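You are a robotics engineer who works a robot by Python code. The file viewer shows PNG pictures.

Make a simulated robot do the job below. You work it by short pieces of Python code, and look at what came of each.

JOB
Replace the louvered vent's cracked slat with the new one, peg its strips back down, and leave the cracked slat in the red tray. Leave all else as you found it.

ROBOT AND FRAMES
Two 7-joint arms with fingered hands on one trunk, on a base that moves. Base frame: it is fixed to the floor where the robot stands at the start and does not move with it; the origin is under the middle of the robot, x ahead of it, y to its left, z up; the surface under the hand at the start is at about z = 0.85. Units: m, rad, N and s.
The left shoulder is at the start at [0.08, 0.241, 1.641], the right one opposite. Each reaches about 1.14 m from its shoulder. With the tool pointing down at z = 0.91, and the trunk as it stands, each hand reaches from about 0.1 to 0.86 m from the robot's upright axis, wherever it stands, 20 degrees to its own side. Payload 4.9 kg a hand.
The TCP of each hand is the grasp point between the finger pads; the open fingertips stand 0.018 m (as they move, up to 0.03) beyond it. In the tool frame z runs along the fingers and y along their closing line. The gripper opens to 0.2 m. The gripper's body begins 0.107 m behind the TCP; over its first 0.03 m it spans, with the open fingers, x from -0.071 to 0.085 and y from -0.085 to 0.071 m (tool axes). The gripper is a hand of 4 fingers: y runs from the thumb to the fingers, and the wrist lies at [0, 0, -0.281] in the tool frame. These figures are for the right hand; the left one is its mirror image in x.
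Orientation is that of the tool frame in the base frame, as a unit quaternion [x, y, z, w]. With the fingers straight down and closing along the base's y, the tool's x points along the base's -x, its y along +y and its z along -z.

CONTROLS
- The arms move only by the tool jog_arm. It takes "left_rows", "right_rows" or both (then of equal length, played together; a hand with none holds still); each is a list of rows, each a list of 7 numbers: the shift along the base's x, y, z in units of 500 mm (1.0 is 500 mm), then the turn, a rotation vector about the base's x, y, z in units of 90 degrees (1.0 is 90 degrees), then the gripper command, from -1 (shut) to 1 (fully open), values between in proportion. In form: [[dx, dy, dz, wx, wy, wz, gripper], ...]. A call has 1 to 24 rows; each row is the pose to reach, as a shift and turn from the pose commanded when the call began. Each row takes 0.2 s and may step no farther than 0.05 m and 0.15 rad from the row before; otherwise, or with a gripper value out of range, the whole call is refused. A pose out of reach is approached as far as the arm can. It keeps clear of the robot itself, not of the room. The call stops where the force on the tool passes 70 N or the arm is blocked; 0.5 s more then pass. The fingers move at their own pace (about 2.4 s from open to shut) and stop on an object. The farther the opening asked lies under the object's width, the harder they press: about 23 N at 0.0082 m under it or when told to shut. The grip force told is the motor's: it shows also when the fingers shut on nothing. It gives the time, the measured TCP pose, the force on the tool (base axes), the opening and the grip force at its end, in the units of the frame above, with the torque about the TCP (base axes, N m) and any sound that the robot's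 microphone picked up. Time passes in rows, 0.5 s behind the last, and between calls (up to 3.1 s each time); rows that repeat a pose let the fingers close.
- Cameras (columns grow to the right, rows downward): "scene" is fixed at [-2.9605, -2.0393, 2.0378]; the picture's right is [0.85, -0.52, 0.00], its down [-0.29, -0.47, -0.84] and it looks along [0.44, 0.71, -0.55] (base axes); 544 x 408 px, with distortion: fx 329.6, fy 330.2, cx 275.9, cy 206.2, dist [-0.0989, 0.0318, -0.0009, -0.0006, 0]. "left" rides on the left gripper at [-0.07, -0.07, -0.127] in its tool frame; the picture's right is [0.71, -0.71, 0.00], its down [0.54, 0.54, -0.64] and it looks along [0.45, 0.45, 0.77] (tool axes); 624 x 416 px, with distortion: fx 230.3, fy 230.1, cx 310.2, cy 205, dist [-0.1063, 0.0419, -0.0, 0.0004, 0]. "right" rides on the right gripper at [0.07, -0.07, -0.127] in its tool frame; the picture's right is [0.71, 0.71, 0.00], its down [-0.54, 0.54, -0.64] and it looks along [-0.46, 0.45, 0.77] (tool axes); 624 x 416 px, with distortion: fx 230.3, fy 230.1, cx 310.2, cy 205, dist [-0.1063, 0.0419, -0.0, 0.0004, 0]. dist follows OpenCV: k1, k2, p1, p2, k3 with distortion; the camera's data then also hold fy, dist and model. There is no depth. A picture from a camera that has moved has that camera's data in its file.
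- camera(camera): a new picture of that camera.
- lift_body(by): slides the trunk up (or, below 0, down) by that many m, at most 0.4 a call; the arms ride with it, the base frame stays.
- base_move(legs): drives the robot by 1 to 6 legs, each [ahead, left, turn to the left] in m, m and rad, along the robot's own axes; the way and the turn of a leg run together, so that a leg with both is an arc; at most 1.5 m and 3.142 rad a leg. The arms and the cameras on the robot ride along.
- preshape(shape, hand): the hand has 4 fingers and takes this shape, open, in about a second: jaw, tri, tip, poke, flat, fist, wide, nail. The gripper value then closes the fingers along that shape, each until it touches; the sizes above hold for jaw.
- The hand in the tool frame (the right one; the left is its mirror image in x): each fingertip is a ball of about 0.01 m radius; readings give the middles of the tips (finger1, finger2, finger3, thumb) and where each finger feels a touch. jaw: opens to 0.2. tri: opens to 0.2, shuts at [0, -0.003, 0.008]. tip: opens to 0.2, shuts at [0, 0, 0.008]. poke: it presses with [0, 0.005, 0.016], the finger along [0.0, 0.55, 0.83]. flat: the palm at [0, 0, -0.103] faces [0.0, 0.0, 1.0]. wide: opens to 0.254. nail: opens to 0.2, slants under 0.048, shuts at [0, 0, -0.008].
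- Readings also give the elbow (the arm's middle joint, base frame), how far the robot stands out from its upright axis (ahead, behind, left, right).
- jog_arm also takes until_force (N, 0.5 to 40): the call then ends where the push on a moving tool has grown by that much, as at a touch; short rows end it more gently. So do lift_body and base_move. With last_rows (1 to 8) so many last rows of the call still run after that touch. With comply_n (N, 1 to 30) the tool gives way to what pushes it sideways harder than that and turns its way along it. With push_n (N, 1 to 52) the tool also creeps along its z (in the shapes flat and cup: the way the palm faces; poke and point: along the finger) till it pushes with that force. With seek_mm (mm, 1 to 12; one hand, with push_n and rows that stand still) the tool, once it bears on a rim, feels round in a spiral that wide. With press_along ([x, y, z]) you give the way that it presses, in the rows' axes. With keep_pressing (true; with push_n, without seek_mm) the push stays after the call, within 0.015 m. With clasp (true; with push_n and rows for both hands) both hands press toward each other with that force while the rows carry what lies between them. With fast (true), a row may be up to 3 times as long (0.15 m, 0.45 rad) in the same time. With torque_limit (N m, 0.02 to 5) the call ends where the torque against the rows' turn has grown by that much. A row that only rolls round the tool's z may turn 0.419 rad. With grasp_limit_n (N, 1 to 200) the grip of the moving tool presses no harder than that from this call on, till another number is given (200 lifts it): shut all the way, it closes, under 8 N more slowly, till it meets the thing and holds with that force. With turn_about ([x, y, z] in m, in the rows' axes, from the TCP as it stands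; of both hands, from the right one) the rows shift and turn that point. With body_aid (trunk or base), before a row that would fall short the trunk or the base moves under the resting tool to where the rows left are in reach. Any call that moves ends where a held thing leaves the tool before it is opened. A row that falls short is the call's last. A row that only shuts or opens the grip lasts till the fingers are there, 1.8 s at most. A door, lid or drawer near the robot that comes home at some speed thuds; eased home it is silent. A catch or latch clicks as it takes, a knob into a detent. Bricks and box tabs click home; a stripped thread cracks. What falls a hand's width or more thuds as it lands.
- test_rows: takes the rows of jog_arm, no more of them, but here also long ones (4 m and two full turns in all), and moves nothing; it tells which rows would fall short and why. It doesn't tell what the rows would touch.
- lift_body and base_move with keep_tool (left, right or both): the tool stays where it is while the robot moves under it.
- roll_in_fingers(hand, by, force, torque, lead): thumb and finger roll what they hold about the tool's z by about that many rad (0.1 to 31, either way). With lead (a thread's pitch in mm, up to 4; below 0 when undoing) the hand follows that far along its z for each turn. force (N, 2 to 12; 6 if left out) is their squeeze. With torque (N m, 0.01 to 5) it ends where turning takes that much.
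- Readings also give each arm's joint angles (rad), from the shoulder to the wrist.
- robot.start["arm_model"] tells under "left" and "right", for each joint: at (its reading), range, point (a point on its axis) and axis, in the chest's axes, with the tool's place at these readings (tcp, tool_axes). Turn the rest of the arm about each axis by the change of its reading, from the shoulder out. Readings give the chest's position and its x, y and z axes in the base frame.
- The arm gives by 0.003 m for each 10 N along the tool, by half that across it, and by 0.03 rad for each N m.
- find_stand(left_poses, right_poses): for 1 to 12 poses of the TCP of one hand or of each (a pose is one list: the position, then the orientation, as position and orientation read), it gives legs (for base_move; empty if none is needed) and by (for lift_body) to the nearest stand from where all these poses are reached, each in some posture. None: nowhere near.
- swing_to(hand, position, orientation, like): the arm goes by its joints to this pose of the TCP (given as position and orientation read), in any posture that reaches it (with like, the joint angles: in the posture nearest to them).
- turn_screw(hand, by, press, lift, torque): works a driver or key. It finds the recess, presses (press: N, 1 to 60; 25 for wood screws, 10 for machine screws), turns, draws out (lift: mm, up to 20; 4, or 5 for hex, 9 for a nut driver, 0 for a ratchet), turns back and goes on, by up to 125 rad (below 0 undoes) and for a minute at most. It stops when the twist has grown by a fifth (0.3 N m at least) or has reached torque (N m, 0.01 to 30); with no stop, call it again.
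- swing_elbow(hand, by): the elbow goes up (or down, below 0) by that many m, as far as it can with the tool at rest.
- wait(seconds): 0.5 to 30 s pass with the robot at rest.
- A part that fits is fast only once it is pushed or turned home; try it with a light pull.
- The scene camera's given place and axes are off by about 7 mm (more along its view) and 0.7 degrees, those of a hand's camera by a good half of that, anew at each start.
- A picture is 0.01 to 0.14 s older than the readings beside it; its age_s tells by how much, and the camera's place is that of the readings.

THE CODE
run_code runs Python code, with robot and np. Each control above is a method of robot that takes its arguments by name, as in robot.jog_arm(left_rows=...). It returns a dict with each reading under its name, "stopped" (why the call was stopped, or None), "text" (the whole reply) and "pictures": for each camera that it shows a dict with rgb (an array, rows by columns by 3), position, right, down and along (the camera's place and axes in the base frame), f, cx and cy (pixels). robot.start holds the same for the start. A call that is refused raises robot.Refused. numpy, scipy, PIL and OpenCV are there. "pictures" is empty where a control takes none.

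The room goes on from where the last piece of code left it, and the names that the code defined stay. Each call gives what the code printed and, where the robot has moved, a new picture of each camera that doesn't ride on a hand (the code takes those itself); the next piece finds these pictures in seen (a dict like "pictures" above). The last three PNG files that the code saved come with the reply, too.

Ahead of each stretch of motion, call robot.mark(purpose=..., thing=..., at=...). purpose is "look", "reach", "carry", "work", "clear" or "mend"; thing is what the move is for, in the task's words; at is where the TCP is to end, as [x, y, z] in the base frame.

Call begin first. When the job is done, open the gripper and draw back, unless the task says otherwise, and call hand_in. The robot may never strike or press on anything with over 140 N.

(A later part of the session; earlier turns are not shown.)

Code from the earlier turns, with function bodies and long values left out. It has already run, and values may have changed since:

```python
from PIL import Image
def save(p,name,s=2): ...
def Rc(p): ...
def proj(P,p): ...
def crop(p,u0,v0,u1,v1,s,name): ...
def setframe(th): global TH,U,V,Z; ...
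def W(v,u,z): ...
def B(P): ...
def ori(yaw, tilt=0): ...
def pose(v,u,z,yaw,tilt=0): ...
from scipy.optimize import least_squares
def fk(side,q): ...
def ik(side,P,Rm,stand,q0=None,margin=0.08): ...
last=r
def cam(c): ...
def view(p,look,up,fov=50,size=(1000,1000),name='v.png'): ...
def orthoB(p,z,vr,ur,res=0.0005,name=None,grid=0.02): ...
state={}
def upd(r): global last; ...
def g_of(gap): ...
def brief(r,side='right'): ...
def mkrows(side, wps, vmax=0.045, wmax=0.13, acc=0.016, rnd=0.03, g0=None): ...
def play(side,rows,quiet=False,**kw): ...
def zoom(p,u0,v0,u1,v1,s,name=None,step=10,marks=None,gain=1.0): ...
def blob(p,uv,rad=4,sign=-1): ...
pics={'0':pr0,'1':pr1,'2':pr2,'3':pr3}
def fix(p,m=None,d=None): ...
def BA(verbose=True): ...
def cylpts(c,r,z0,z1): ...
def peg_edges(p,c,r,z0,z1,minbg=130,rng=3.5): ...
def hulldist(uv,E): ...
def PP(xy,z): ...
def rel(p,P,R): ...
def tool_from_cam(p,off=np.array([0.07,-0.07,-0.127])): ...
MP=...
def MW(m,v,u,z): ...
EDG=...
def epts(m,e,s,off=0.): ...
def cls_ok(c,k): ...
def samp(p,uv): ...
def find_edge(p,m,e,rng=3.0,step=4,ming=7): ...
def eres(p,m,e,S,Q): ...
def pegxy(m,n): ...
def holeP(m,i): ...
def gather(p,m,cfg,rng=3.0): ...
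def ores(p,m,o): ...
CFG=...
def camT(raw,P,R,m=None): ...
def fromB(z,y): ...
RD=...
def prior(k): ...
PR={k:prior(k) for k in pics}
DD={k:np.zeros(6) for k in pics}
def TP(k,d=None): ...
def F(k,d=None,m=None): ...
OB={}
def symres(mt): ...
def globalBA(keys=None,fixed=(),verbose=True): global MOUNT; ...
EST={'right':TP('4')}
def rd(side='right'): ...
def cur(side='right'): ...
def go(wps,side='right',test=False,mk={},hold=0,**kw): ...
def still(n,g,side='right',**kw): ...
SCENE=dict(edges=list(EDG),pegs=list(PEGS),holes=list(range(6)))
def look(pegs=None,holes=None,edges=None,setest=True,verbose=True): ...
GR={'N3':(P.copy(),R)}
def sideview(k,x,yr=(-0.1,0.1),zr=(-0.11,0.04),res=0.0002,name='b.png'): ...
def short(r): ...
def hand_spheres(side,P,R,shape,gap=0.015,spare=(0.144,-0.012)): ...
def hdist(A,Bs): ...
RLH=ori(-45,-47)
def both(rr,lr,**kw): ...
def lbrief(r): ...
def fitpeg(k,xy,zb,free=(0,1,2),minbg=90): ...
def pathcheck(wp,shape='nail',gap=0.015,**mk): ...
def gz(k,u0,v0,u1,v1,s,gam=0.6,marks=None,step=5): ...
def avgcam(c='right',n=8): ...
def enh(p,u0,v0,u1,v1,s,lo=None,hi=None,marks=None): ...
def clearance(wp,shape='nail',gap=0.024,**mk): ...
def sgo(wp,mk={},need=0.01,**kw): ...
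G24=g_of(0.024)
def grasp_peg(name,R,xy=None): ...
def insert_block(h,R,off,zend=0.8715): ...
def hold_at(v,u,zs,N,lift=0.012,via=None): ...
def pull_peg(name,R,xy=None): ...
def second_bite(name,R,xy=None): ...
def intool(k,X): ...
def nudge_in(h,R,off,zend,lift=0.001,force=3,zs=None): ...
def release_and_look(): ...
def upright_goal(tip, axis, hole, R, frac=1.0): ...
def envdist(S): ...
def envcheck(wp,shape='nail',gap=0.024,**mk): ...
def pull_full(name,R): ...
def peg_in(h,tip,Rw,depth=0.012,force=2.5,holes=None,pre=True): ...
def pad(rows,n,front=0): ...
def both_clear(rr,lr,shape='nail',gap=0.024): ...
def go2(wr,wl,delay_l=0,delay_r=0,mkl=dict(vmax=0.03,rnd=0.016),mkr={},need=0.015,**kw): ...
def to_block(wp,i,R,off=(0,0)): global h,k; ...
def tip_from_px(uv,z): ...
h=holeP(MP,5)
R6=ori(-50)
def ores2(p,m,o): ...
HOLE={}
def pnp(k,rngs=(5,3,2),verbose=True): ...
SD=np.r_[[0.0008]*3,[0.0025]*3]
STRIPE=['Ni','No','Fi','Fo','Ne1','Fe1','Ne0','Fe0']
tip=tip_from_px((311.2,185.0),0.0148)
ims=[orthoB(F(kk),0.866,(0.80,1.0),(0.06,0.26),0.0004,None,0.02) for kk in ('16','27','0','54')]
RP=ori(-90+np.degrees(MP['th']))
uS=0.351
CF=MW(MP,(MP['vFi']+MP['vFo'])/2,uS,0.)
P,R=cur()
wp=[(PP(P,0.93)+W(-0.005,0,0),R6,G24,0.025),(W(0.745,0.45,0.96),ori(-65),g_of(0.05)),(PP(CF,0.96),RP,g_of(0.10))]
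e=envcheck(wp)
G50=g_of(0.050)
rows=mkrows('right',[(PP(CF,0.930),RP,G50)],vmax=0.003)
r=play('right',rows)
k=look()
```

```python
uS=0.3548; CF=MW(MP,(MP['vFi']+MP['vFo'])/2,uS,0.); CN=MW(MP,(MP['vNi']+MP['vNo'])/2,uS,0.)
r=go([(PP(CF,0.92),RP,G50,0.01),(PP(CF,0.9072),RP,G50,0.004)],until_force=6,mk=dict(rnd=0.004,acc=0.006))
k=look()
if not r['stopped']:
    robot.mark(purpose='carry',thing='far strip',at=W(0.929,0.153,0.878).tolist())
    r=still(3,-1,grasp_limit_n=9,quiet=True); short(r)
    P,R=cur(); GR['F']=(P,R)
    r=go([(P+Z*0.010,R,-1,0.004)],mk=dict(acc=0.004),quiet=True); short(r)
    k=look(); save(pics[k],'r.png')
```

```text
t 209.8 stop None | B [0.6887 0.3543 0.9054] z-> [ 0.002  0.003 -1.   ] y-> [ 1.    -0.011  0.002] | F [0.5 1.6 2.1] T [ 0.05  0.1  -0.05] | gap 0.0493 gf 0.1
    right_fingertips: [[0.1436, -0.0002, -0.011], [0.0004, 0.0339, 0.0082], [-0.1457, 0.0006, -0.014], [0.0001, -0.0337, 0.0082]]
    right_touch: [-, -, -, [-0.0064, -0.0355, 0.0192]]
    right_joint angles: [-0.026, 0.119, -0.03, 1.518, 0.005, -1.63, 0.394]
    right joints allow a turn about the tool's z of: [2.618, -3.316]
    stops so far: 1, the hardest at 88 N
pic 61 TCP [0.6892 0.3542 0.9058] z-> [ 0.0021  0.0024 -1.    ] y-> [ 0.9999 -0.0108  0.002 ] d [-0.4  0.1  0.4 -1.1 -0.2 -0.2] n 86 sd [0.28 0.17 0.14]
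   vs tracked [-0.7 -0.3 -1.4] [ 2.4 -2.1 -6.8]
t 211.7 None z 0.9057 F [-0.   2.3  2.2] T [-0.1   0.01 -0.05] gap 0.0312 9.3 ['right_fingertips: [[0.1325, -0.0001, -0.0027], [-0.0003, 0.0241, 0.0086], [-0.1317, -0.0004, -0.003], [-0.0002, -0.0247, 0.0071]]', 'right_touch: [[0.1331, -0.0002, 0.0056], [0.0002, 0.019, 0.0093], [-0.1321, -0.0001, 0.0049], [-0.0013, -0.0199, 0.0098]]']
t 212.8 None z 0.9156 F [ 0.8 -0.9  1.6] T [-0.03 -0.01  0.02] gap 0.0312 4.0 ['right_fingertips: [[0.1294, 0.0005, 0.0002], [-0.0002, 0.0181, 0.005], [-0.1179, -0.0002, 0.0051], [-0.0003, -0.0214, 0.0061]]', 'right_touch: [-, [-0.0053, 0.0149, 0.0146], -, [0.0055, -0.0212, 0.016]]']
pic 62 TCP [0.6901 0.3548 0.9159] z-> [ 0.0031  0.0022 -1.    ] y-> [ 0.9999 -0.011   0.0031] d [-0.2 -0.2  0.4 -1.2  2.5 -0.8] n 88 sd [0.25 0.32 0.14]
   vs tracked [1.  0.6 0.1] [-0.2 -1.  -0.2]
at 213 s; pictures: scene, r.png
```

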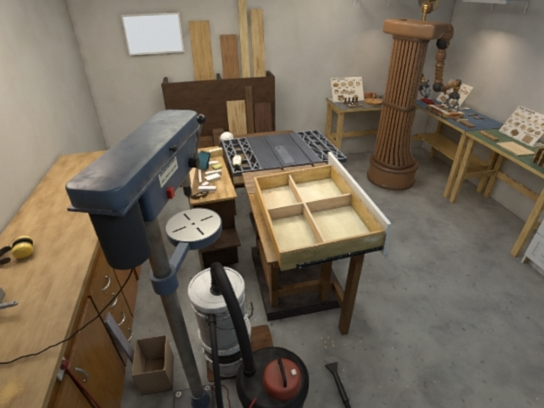

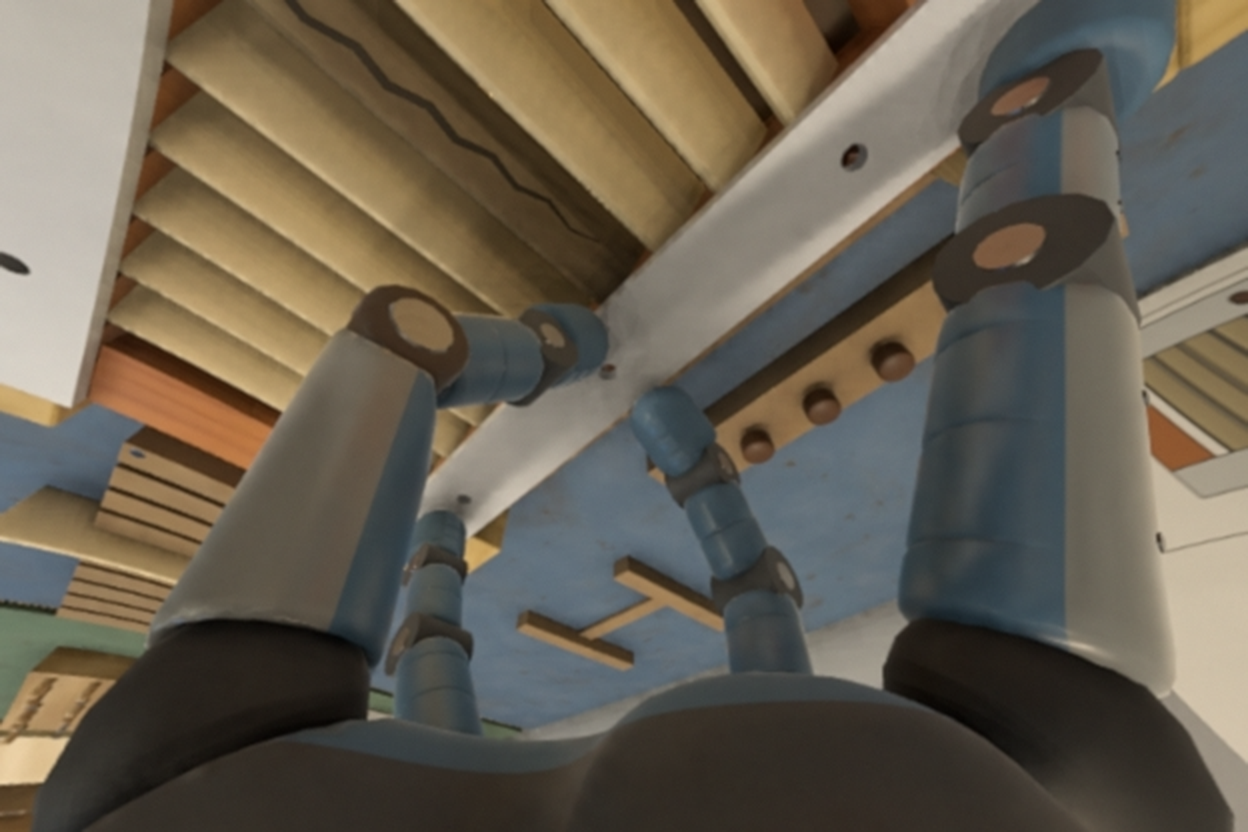

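```python
import inspect
ps=cam('scene'); pr=cam('right'); pl=cam('left')
save(ps,'s.png'); save(pr,'r.png'); save(pl,'l.png')
```

```text
at 213 s; pictures: s.png, r.png, l.png
```

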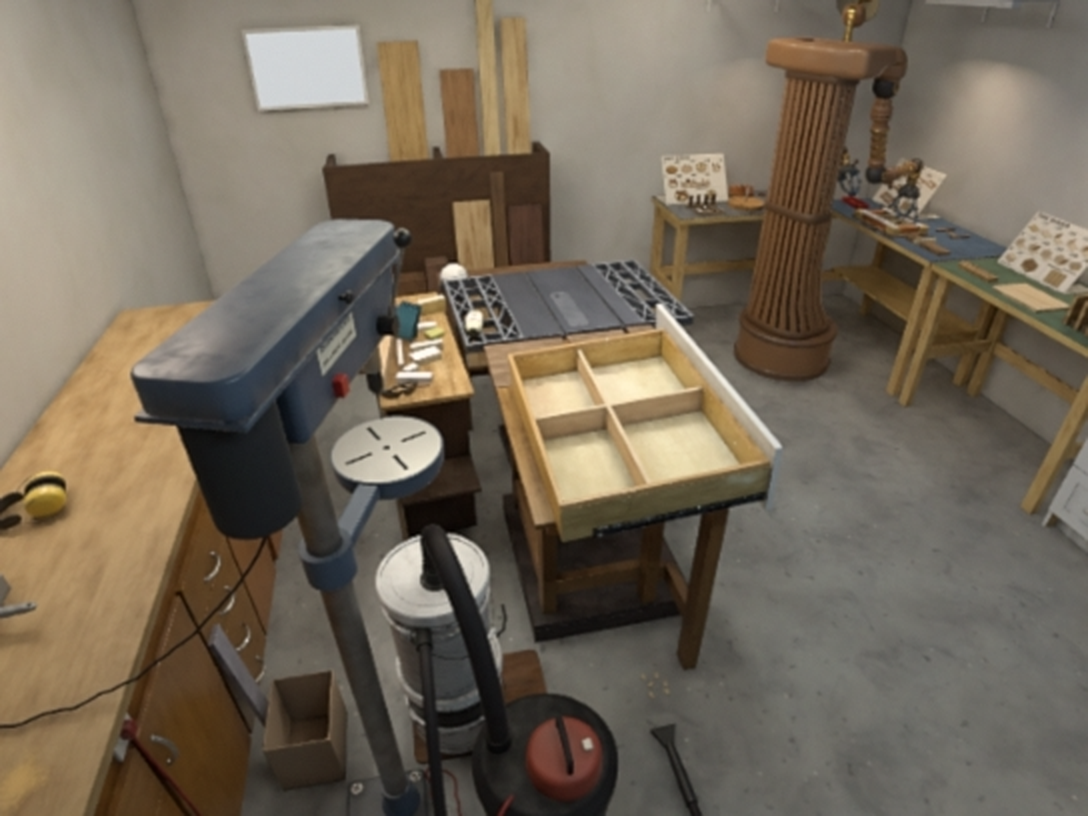

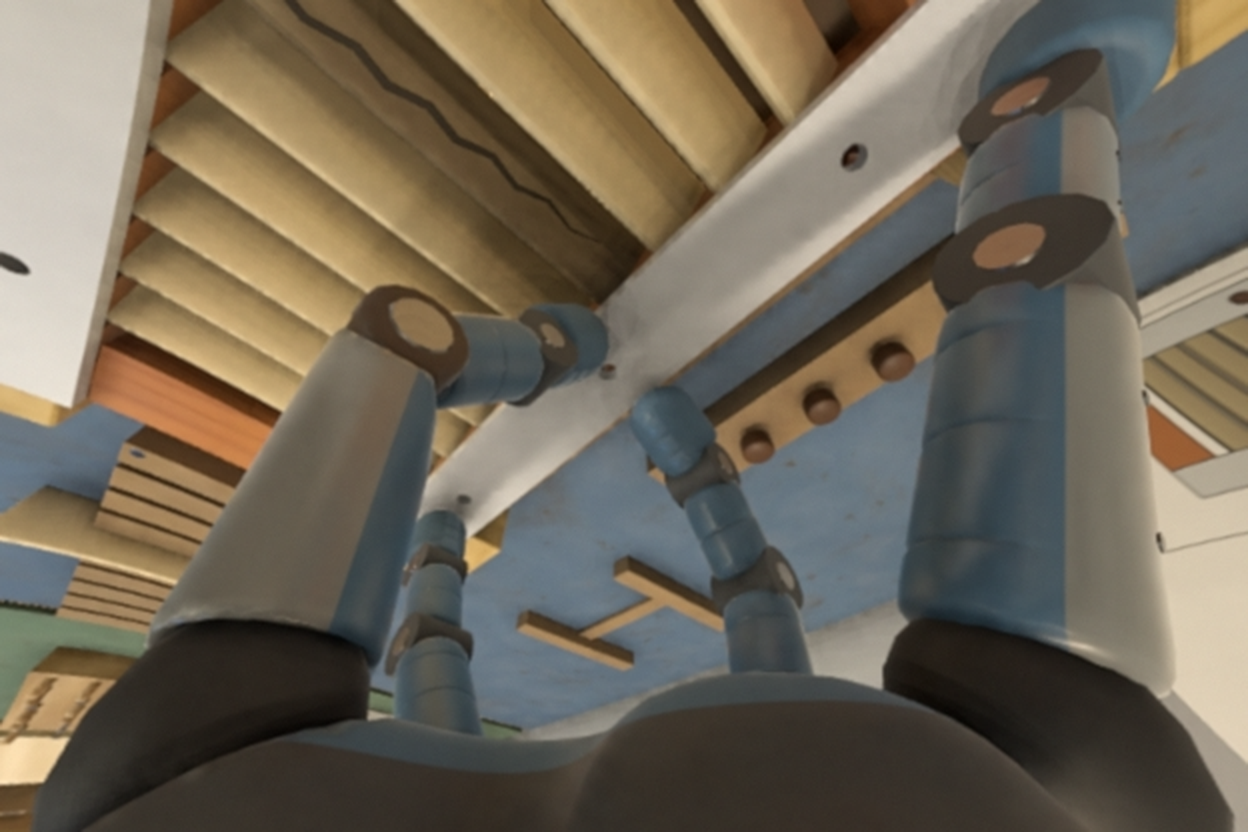

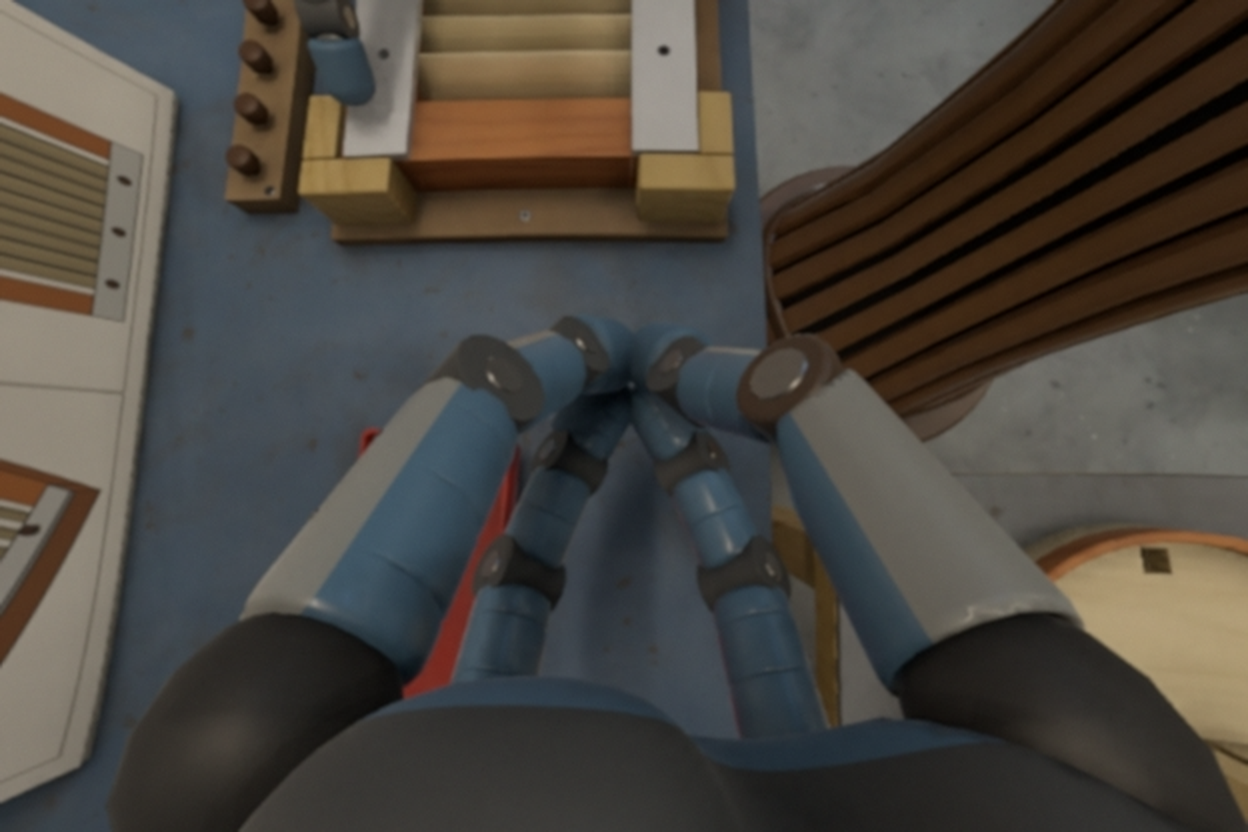

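```python
print(SCENE, STRIPE)
k=look()
print(k)
a=orthoB(F(k),MP['zS'],(0.49,0.75),(0.17,0.53),res=0.0003,name='a.png',grid=0.02)
b=orthoB(F(k),0.893,(0.53,0.69),(0.28,0.48),res=0.0002,name='b.png',grid=0.01)
print(last['text'])
```

```text
{'edges': ['R0o', 'R0i', 'R1i', 'R1o', 'bF1u', 'bN1u', 'bF0u', 'bN0u', 'bF1v', 'bF0v', 'bF1i', 'bF0i', 'bN1i', 'bN0i', 'bF1j', 'bF0j', 'P0', 'P1', 'Pa', 'Pb'], 'pegs': [], 'holes': []} ['Ni', 'No', 'Fi', 'Fo', 'Ne1', 'Fe1', 'Ne0', 'Fe0']
pic 63 TCP [0.6901 0.3548 0.9159] z-> [ 0.003   0.0022 -1.    ] y-> [ 0.9999 -0.0111  0.003 ] d [-0.2 -0.2  0.4 -1.2  2.6 -0.8] n 88 sd [0.25 0.32 0.14]
   vs tracked [ 0.  0. -0.] [-0.   0.1 -0.1]
63
t: 212.8
left_position: [0.7243, 0.4551, 0.971]
left_orientation: [0.484, 0.78, -0.385, 0.093]
left_ft_force: [-0.3, 0.2, -0.3]
left_ft_torque: [0.03, 0.02, -0.01]
left_finger_gap: 0.0001
left_finger_force: 0.1
left_shape: jaw
left_fingertips: [[-0.0107, -0.0008, 0.0091], [-0.0008, 0.011, 0.0094], [0.0125, 0.0007, 0.0103], [-0.0003, -0.012, 0.0087]]
left_joint angles: [0.126, 0.197, 0.021, 1.361, 0.75, -1.897, 0.431]
left_elbow: [0.3759, 0.5844, 1.2117]
right_position: [0.7665, 0.1177, 0.9156]
right_orientation: [0.815, 0.58, 0.004, 0.001]
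right_ft_force: [0.5, -1.1, 1.6]
right_ft_torque: [-0.03, 0.0, 0.02]
right_finger_gap: 0.0312
right_finger_force: 4.0
right_shape: tip
right_fingertips: [[0.1294, 0.0005, 0.0002], [-0.0002, 0.0181, 0.005], [-0.1179, -0.0002, 0.0051], [-0.0003, -0.0214, 0.0061]]
right_touch: [-, [-0.0053, 0.0149, 0.0146], -, [0.0055, -0.0212, 0.016]]
right_joint angles: [-0.028, 0.117, -0.03, 1.545, 0.003, -1.653, 0.394]
right_elbow: [0.3473, 0.0912, 1.2012]
right joints allow a turn about the tool's z of: [2.618, -3.316]
trunk travel left (down, up): [-0.659, 0.181]
robot x, y, heading: [0.1721, 0.3293, 0.009]
stands out: [0.67, 0.3, 0.381, 0.339]
chest position: [0.1777, 0.3281, 1.6415]
chest axes: [[1.0, 0.0043, -0.0034], [-0.0043, 1.0, -0.0002], [0.0034, 0.0002, 1.0]]
stops so far: 1, the hardest at 88 N
at 213 s; pictures: a.png, b.png
```

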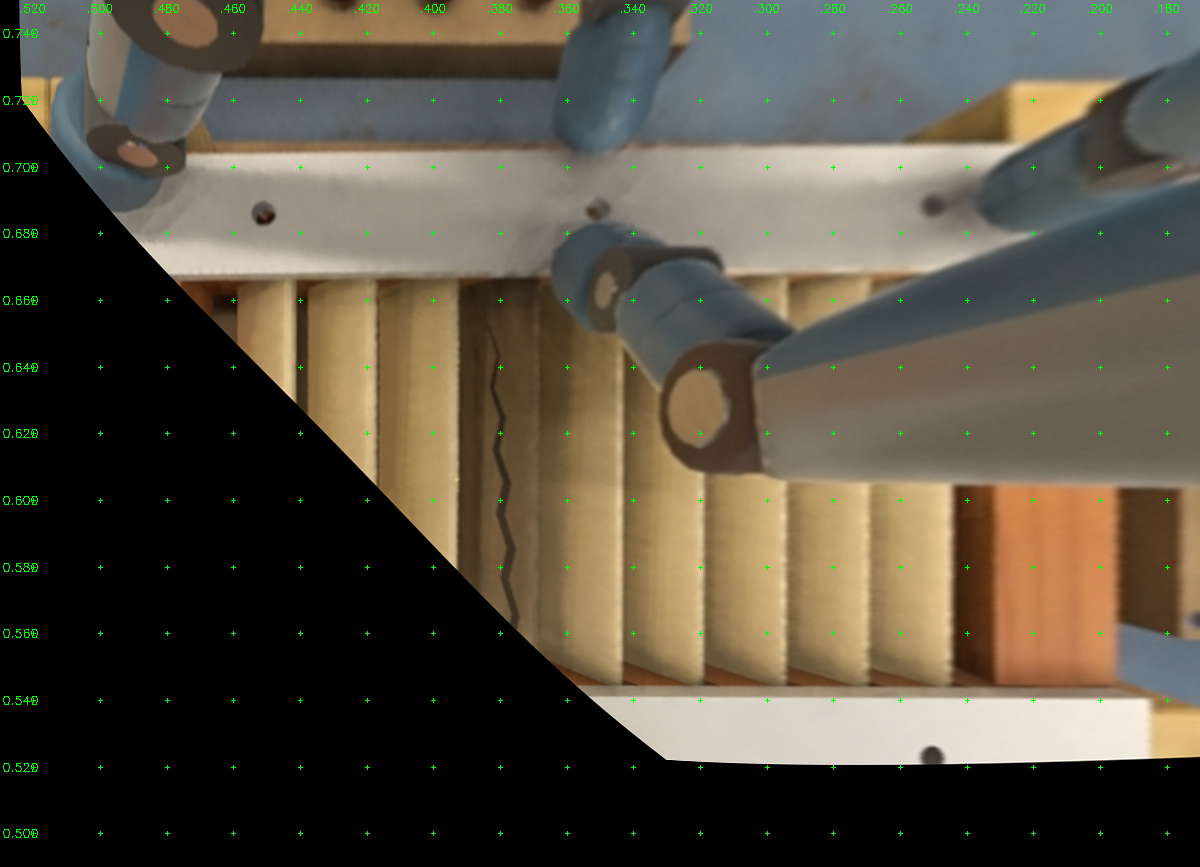

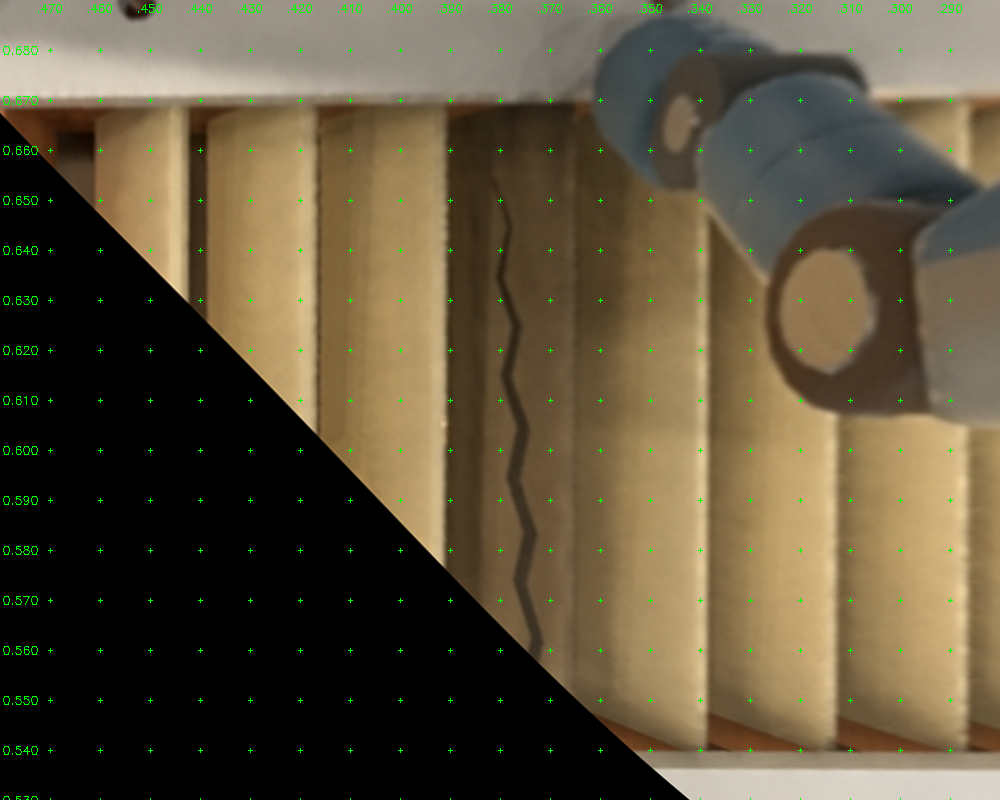

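```python
RX=ori(-45)
GF=(0.6873,0.356)
robot.mark(purpose='mend',thing='far strip of the louvered vent',at=W(GF[0],GF[1],0.94).tolist())
P=B(cur()[0])
r=still(2,G50,quiet=True,grasp_limit_n=200); short(r)
r=go([(W(GF[0],GF[1],0.94),ori(-75),0.2)],quiet=True); short(r)
r=upd(robot.preshape(shape='jaw',hand='right')); state['rightg']=1.0; short(r)
G70=g_of(0.070)
state['rightg']=G70
r=go([(W(GF[0],GF[1],0.932),RX,G70)],mk=dict(wmax=0.08),quiet=True); short(r)
k=look(); save(pics[k],'r.png')
```

```text
t 214.0 None z 0.9147 F [0.2 0.2 0.7] T [-0.03  0.01 -0.03] gap 0.0502 0.2 ['right_fingertips: [[0.1463, -0.0005, -0.0133], [0.0003, 0.0348, 0.0079], [-0.1462, 0.0006, -0.0128], [-0.0007, -0.0345, 0.0081]]']
t 215.5 None z 0.9392 F [-0.4  0.1 -0.1] T [-0.03 -0.04  0.01] gap 0.1075 0.0 ['right_fingertips: [[0.1463, -0.0005, -0.0133], [0.0, 0.0631, 0.0085], [-0.1462, 0.0006, -0.0128], [-0.0004, -0.0637, 0.0073]]']
t 216.4 None z 0.9392 F [ 0.1 -0.1  0.4] T [-0.01  0.01  0.  ] gap 0.1953 0.1 ['right_fingertips: [[0.1111, 0.0004, 0.0076], [0.0005, 0.1091, 0.0094], [-0.1113, 0.0003, 0.0081], [0.0, -0.1089, 0.009]]']
t 218.9 None z 0.9322 F [-0.3  0.5  0. ] T [-0.02  0.   -0.02] gap 0.0708 0.1 ['right_fingertips: [[0.0431, -0.0004, 0.0076], [-0.0004, 0.0433, 0.0082], [-0.0412, -0.0003, 0.0082], [0.0006, -0.0471, 0.0081]]']
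pic 64 TCP [0.6866 0.3569 0.9321] z-> [-0.0011 -0.0038 -1.    ] y-> [ 0.7059  0.7083 -0.0035] d [ 0.3  0.2  0.1 -2.2 -0.4  1.3] n 164 sd [0.17 0.19 0.08]
   vs tracked [-0.7  0.9  0.1] [-3.8  1.1  1.7]
at 219 s; pictures: scene, r.png
```

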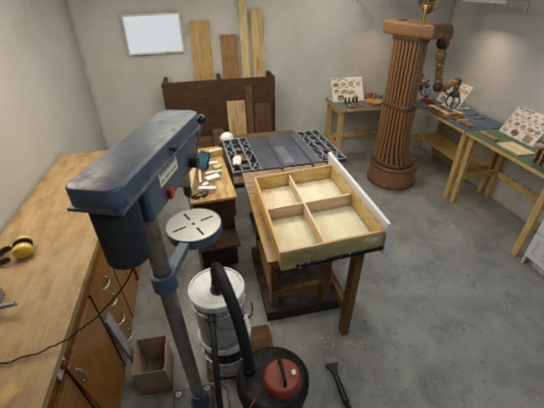

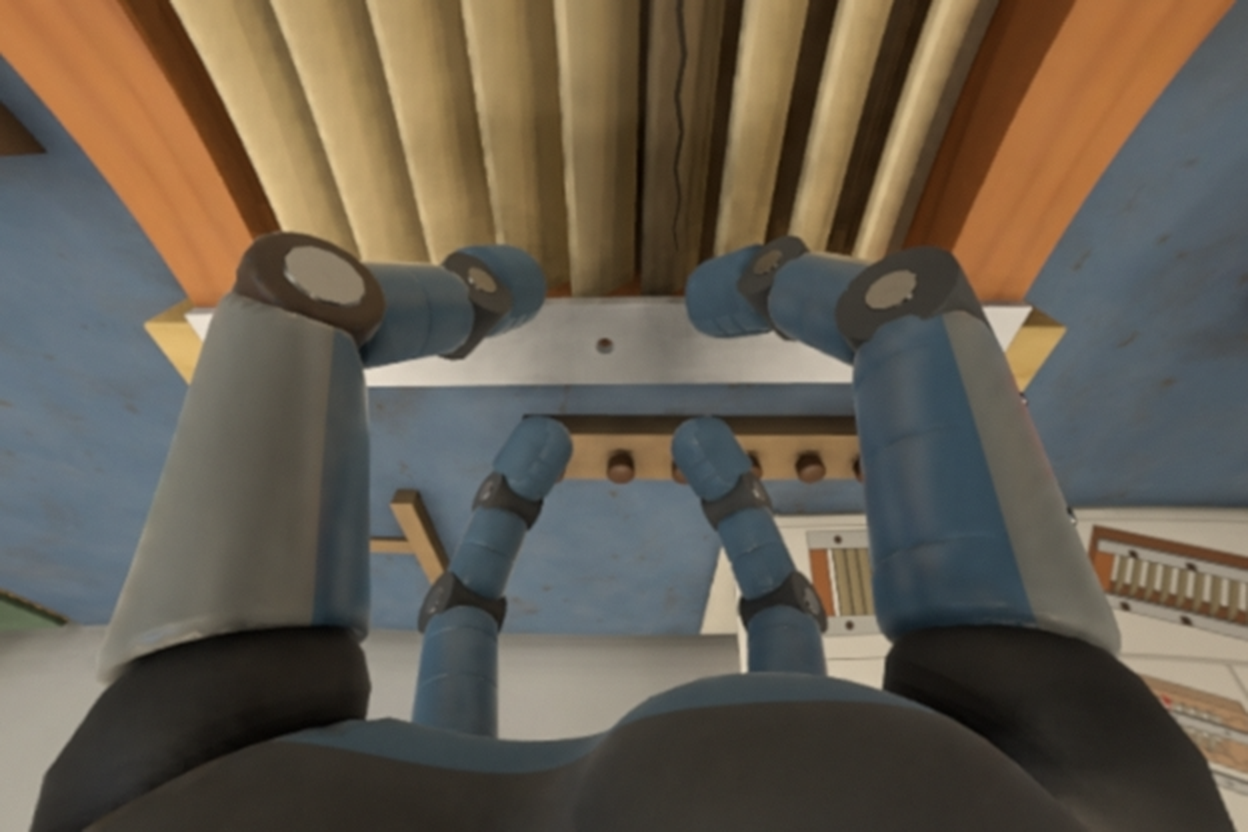

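```python
G73=g_of(0.0735)
robot.mark(purpose='reach',thing='far strip of the louvered vent',at=W(0.6892,0.357,0.9075).tolist())
r=go([(W(0.6892,0.357,0.920),RX,G73),(W(0.6892,0.357,0.9075),RX,G73,0.006)],mk=dict(rnd=0.008),quiet=True,until_force=6); short(r)
k=look(); save(pics[k],'r.png')
```

```text
t 220.4 None z 0.9082 F [ 0.1 -0.5  4.9] T [ 0.    0.15 -0.02] gap 0.0734 0.0 ['right_fingertips: [[0.0461, -0.0011, 0.0067], [-0.0003, 0.0456, 0.0081], [-0.0467, -0.0006, 0.008], [0.0001, -0.0444, 0.0084]]', 'right_touch: [[0.0449, 0.005, 0.018], -, -, [-0.006, -0.0477, 0.0186]]']
pic 65 TCP [0.6898 0.3559 0.9099] z-> [-0.0034  0.0048 -1.    ] y-> [0.707  0.7072 0.001 ] d [ 0.3 -0.7  0.5 -2.1  0.2 -0.4] n 158 sd [0.13 0.16 0.07]
   vs tracked [ 0.6 -1.1  2.4] [4.8 3.4 0.1]
at 220 s; pictures: scene, r.png
```

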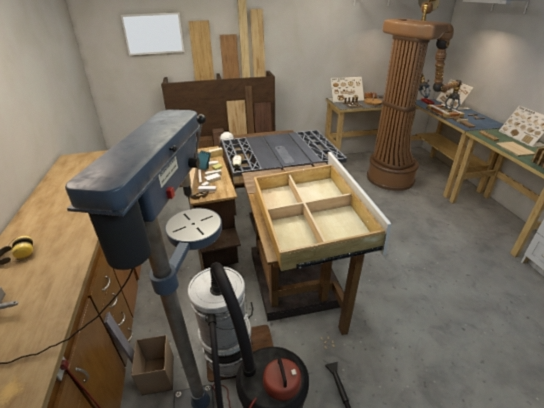

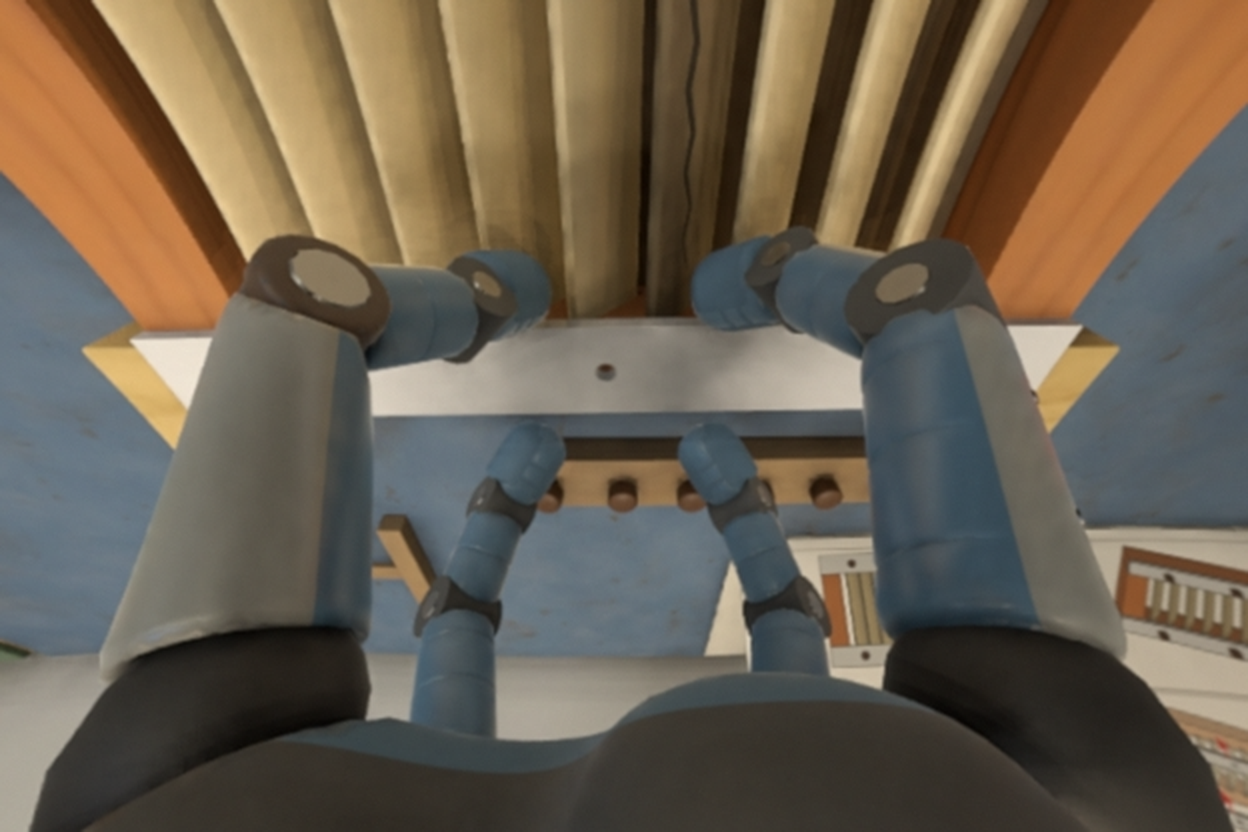

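```python
robot.mark(purpose='work',thing='far strip of the louvered vent',at=W(0.6892,0.357,0.907).tolist())
r=play('right',[[0,0,-0.0003/0.5,0,0,0,g_of(0.066)],[0,0,-0.0008/0.5,0,0,0,g_of(0.063)]],quiet=True); short(r)
r=still(3,-1,quiet=True,grasp_limit_n=14); short(r)
k=look(); save(pics[k],'r.png')
```

```text
t 221.9 None z 0.9082 F [-0.2  0.3  6.3] T [0.05 0.13 0.01] gap 0.0627 0.1 ['right_fingertips: [[0.0411, -0.0005, 0.0078], [-0.0002, 0.0421, 0.0085], [-0.0423, 0.0003, 0.0089], [-0.0002, -0.0414, 0.0082]]', 'right_touch: [[0.0449, 0.0047, 0.0164], -, -, [-0.0058, -0.0436, 0.0191]]']
t 223.4 None z 0.9063 F [-0.1  0.9  1.4] T [ 0.06  0.02 -0.06] gap 0.0513 13.9 ['right_fingertips: [[0.0308, -0.0018, 0.0056], [-0.0041, 0.03, 0.0062], [-0.0301, 0.0049, 0.0062], [0.0, -0.0307, 0.0066]]', 'right_touch: [[0.0281, -0.0001, 0.0143], [0.001, 0.0264, 0.0096], [-0.0258, -0.0005, 0.0098], [-0.0025, -0.0284, 0.0074]]']
pic 66 TCP [0.69   0.3567 0.907 ] z-> [-0.0013  0.0065 -1.    ] y-> [0.7078 0.7064 0.0037] d [-0.1  0.9  0.4 -2.1  0.6 -0.5] n 160 sd [0.13 0.16 0.07]
   vs tracked [ 0.3  0.8 -2.9] [ 1.7 -2.1 -1. ]
at 223 s; pictures: scene, r.png
```

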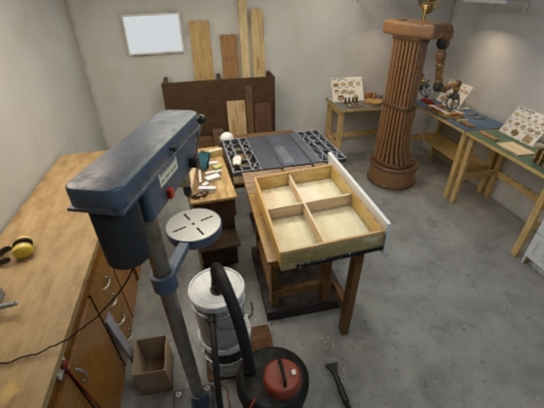

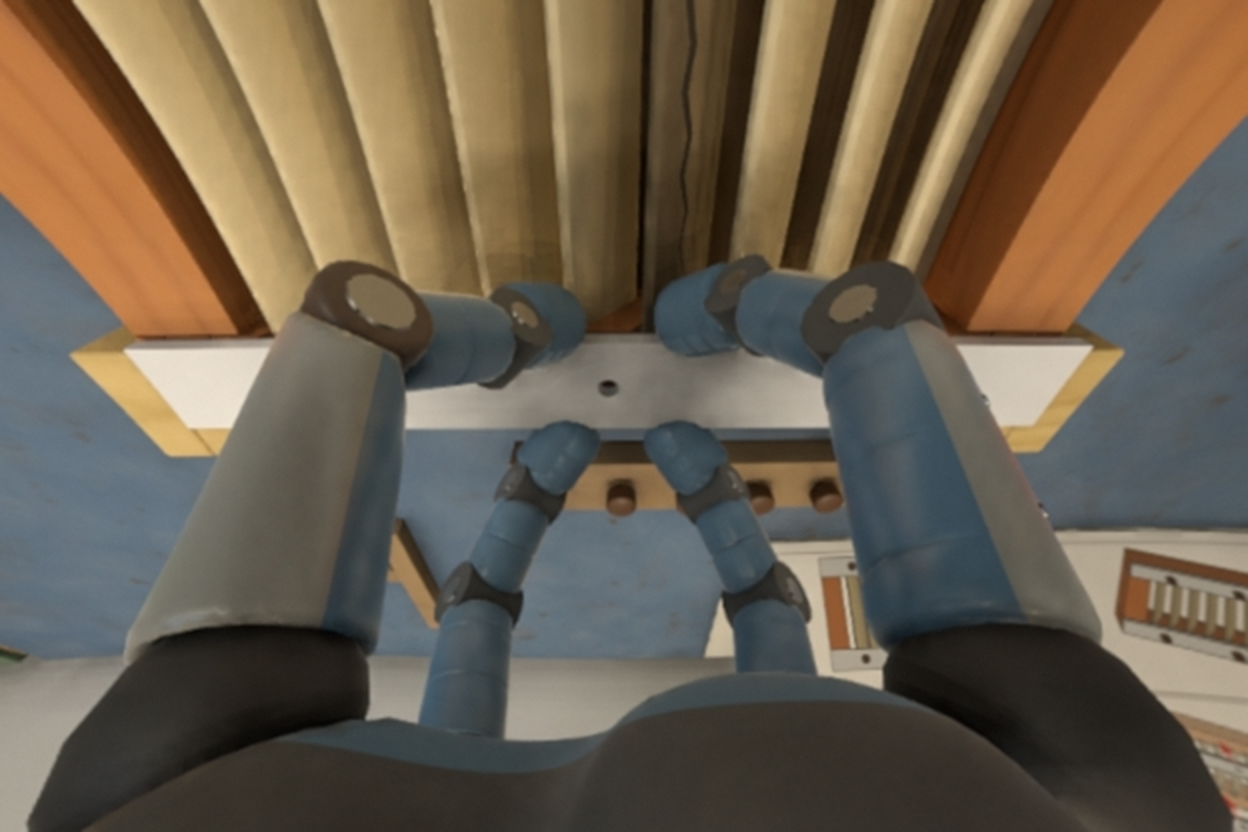

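```python
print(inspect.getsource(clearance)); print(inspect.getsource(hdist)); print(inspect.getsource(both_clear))
PL=W(0.607,0.499,MP['zF']+0.02)
SL=hand_spheres('left',PL,RLH,'jaw',0.0)
for v in (0.69,0.607,0.523):
    for z in (0.907,0.95):
        print(v,z,round(hdist(hand_spheres('right',W(v,0.357,z),RX,'jaw',0.075),SL),3))
print(B(rd('left')[0]))
```

```text
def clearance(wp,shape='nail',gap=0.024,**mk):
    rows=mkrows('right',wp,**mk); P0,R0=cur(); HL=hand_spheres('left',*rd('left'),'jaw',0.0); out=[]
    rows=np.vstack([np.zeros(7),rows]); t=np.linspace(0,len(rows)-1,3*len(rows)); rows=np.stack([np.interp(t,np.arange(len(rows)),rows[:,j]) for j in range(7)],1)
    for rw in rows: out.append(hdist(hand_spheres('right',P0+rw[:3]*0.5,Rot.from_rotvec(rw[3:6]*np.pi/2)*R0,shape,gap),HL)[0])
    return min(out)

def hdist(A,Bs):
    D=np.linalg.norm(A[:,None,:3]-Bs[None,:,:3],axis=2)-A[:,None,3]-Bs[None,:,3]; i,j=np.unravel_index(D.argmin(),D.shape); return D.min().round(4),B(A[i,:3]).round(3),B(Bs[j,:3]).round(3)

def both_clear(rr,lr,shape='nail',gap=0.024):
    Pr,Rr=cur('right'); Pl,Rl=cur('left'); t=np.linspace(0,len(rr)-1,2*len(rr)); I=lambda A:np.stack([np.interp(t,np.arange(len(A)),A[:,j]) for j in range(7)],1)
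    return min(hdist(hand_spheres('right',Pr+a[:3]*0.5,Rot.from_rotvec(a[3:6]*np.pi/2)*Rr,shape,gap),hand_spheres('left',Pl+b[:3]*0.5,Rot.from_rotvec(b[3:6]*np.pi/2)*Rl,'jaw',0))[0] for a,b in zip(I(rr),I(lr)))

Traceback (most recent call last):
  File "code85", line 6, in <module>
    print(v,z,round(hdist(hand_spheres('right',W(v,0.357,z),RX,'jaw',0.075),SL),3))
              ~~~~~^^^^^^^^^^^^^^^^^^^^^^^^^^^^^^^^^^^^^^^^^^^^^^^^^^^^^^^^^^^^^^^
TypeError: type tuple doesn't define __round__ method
at 223 s; pictures: none, as the robot has not moved
```

```python
for v in (0.69,0.607,0.523):
    for z in (0.907,0.95):
        print(v,z,hdist(hand_spheres('right',W(v,0.357,z),RX,'jaw',0.075),SL))
print(B(rd('left')[0]), last['left_finger_gap'])
RESTF=W(0.929,0.155,0.8775); RESTN=W(0.856,0.155,0.8775)
go([(W(0.69,0.357,0.94),RX,-1),(W(0.929,0.155,0.94),RX,-1),(RESTF,RX,-1)],test=True)
```

```text
0.69 0.907 (np.float64(0.0715), array([0.645, 0.402, 0.953]), array([0.626, 0.495, 0.938]))
0.69 0.95 (np.float64(0.0788), array([0.65 , 0.397, 0.963]), array([0.626, 0.495, 0.938]))
0.607 0.907 (np.float64(0.0726), array([0.649, 0.399, 0.928]), array([0.617, 0.49 , 0.92 ]))
0.607 0.95 (np.float64(0.075), array([0.621, 0.408, 1.075]), array([0.607, 0.524, 1.074]))
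0.523 0.907 (np.float64(0.0717), array([0.568, 0.402, 0.953]), array([0.588, 0.495, 0.938]))
0.523 0.95 (np.float64(0.079), array([0.563, 0.397, 0.963]), array([0.588, 0.495, 0.938]))
[0.54439313 0.66257809 0.9702    ] 0.0001
12 rows every row is in reach
at 223 s; pictures: scene
```

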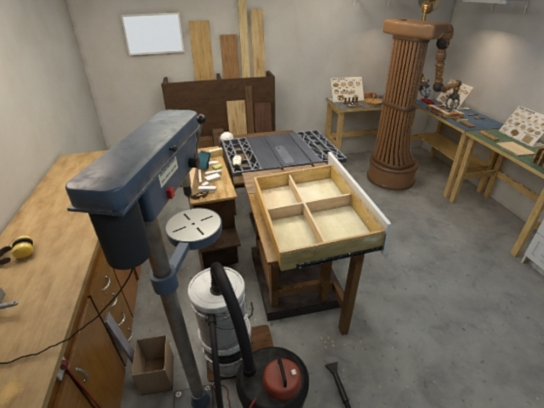

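```python
EST['left']=(rd('left')[0],RLH); zs=MP['zF']
robot.mark(purpose='reach',thing='frame of the louvered vent',at=W(0.607,0.499,zs+0.02).tolist())
r=go([(W(0.607,0.503,zs+0.045),RLH,-1),(W(0.607,0.499,zs+0.0235),RLH,-1,0.01)],side='left',quiet=True,mk=dict(vmax=0.035,rnd=0.02)); lbrief(r)
robot.mark(purpose='work',thing='frame of the louvered vent',at=W(0.607,0.499,zs+0.02).tolist())
r=still(3,-1,side='left',quiet=True,push_n=12,press_along=[0,0,-1],keep_pressing=True); lbrief(r)
robot.mark(purpose='carry',thing='far strip of the louvered vent',at=RESTF.tolist())
P,R=cur()
r=go([(P+Z*0.018,R,-1,0.005)],quiet=True); short(r)
k=look(); save(pics[k],'r.png'); save(cam('left'),'l.png')
```

```text
L None [0.6061 0.4973 0.9192] F [0.9 0.7 1.7] T [ 0.02 -0.02 -0.01] 0.0001 ['left_fingertips: [[-0.0107, -0.0008, 0.0091], [-0.0008, 0.011, 0.0094], [0.0125, 0.0007, 0.0103], [-0.0003, -0.012, 0.0087]]']
L None [0.6056 0.4984 0.9156] F [-1.2  1.   6.1] T [ 0.03  0.08 -0.04] 0.0007 ['left_fingertips: [[-0.0108, -0.0021, 0.0081], [-0.0006, 0.0116, 0.0075], [0.0112, -0.001, 0.0087], [-0.0003, -0.0125, 0.0093]]', 'left_touch: [-, [0.0009, 0.0107, 0.0111], [0.0127, -0.0002, 0.0115], -]']
t 227.8 None z 0.9256 F [-0.7 -0.1 -1.9] T [-0.01 -0.03 -0.01] gap 0.0512 14.2 ['right_fingertips: [[0.0314, -0.001, 0.0059], [-0.002, 0.0315, 0.0056], [-0.0313, 0.0027, 0.0059], [0.0, -0.0307, 0.0066]]', 'right_touch: [[0.0287, 0.0009, 0.0068], [0.0024, 0.0261, 0.0053], [-0.0262, -0.0002, 0.0058], [-0.0016, -0.0289, 0.0058]]']
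pic 67 TCP [0.6902 0.3557 0.9249] z-> [-5.0e-04  4.9e-03 -1.0e+00] y-> [0.7072 0.707  0.0032] d [-0.4  0.4 -0.2 -2.6  0.5 -1.3] n 112 sd [0.17 0.2  0.1 ]
   vs tracked [ 0.2 -1.  -0.1] [-1.6 -0.8  0.8]
at 228 s; pictures: scene, r.png, l.png
```

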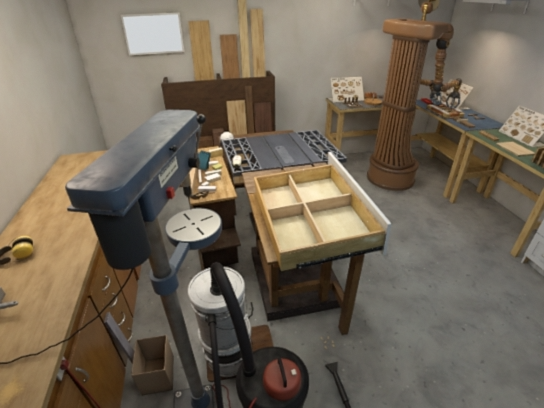

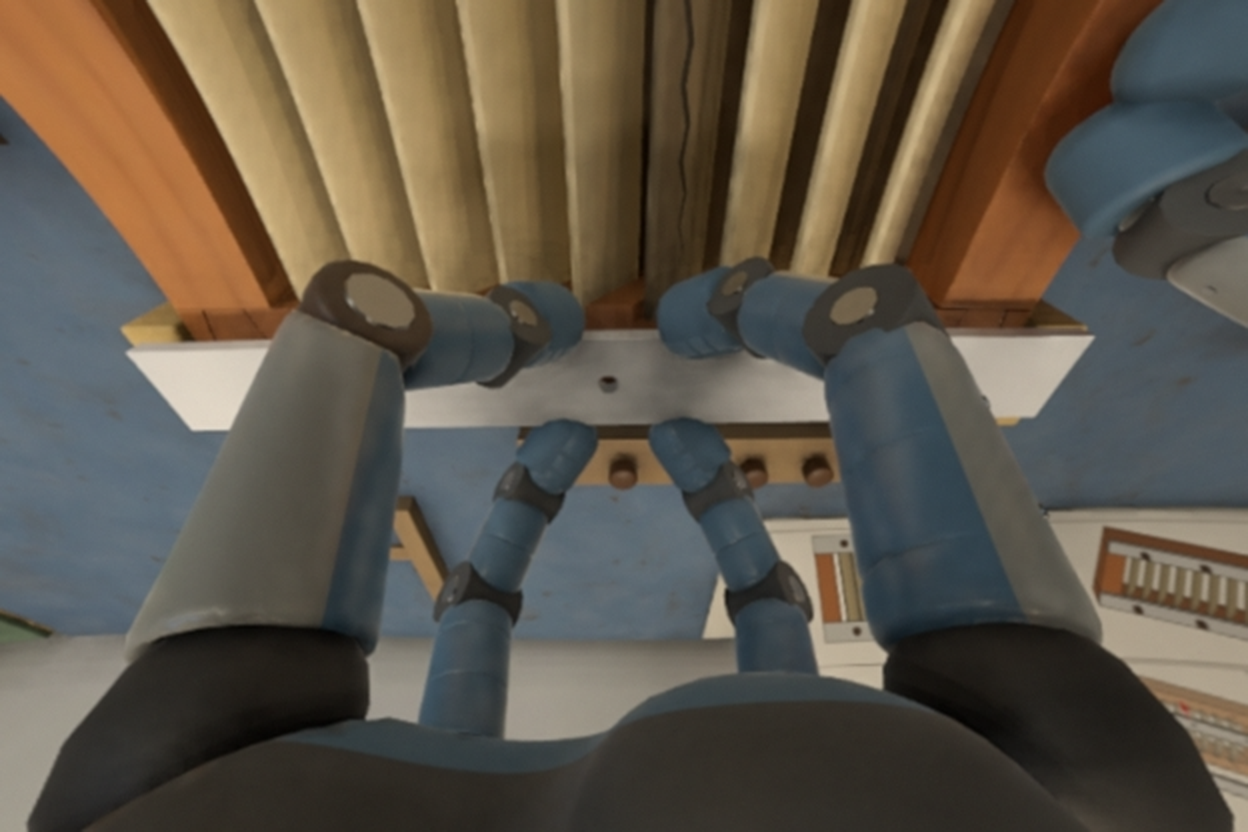

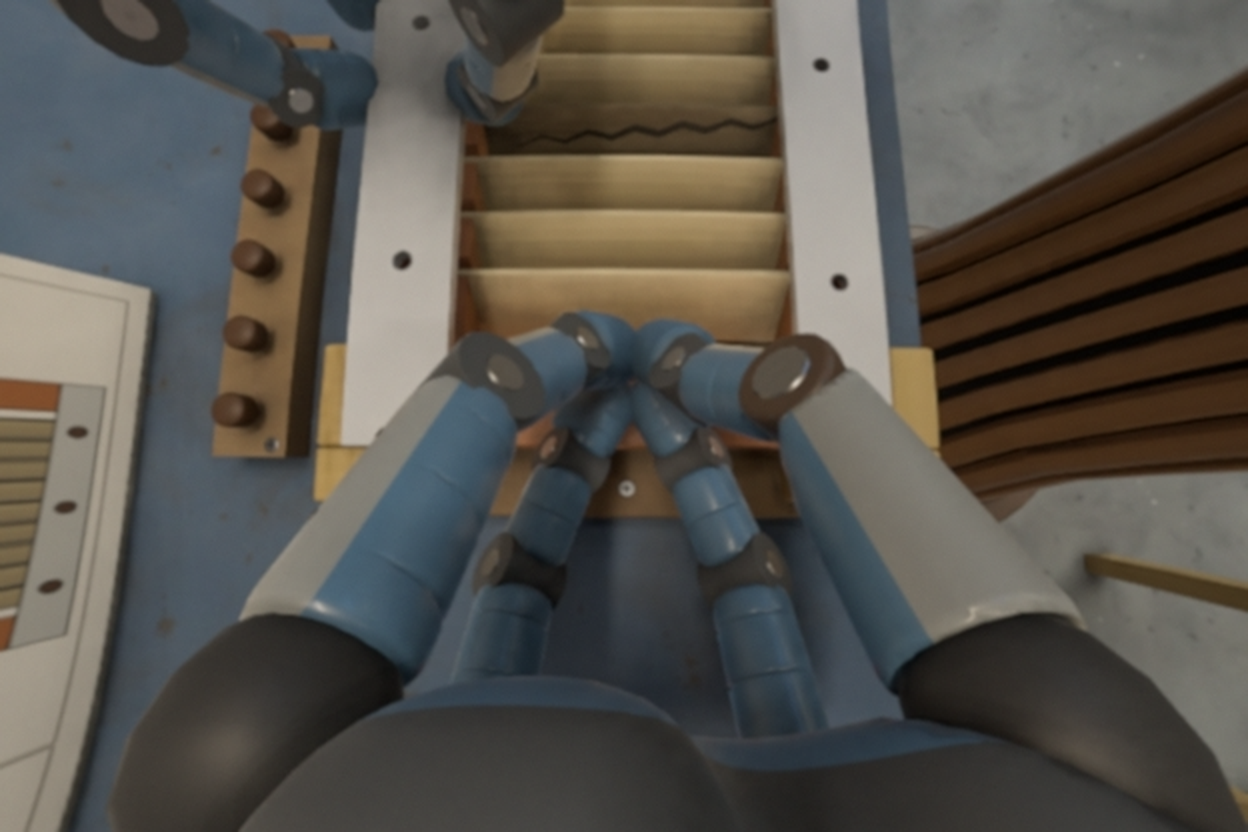

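```python
r=go([(W(0.70,0.35,0.935),RX,-1),(W(0.929,0.1545,0.925),RX,-1),(W(0.929,0.1545,0.895),RX,-1,0.015)],quiet=True,mk=dict(vmax=0.035,acc=0.012)); short(r)
def snap():
    k=str(len(pics)); pics[k]=cam('right'); RD[k]=rd(); PR[k]=prior(k); DD[k]=np.zeros(6); CFG[k]=dict(edges=[],pegs=[],holes=[]); return k
k=snap(); save(pics[k],'r.png'); print(k,B(rd()[0]),B(TP(k)[0]))
a=orthoB(F(k),0.8655,(0.78,1.0),(-0.05,0.35),res=0.0004,name='a.png',grid=0.02)
```

```text
t 230.8 None z 0.8933 F [-0.3  0.6 -1.6] T [-0.03  0.01 -0.03] gap 0.0515 14.1 ['right_fingertips: [[0.0314, -0.001, 0.0059], [-0.002, 0.0315, 0.0056], [-0.0313, 0.0027, 0.0059], [0.0, -0.0307, 0.0066]]', 'right_touch: [[0.0284, 0.0017, 0.0066], [0.0022, 0.0258, 0.0076], [-0.0256, -0.002, 0.0061], [-0.0024, -0.0286, 0.0054]]']
68 [0.93080017 0.15411113 0.8933    ] [0.93188866 0.15400948 0.8936701 ]
at 231 s; pictures: scene, r.png, a.png
```

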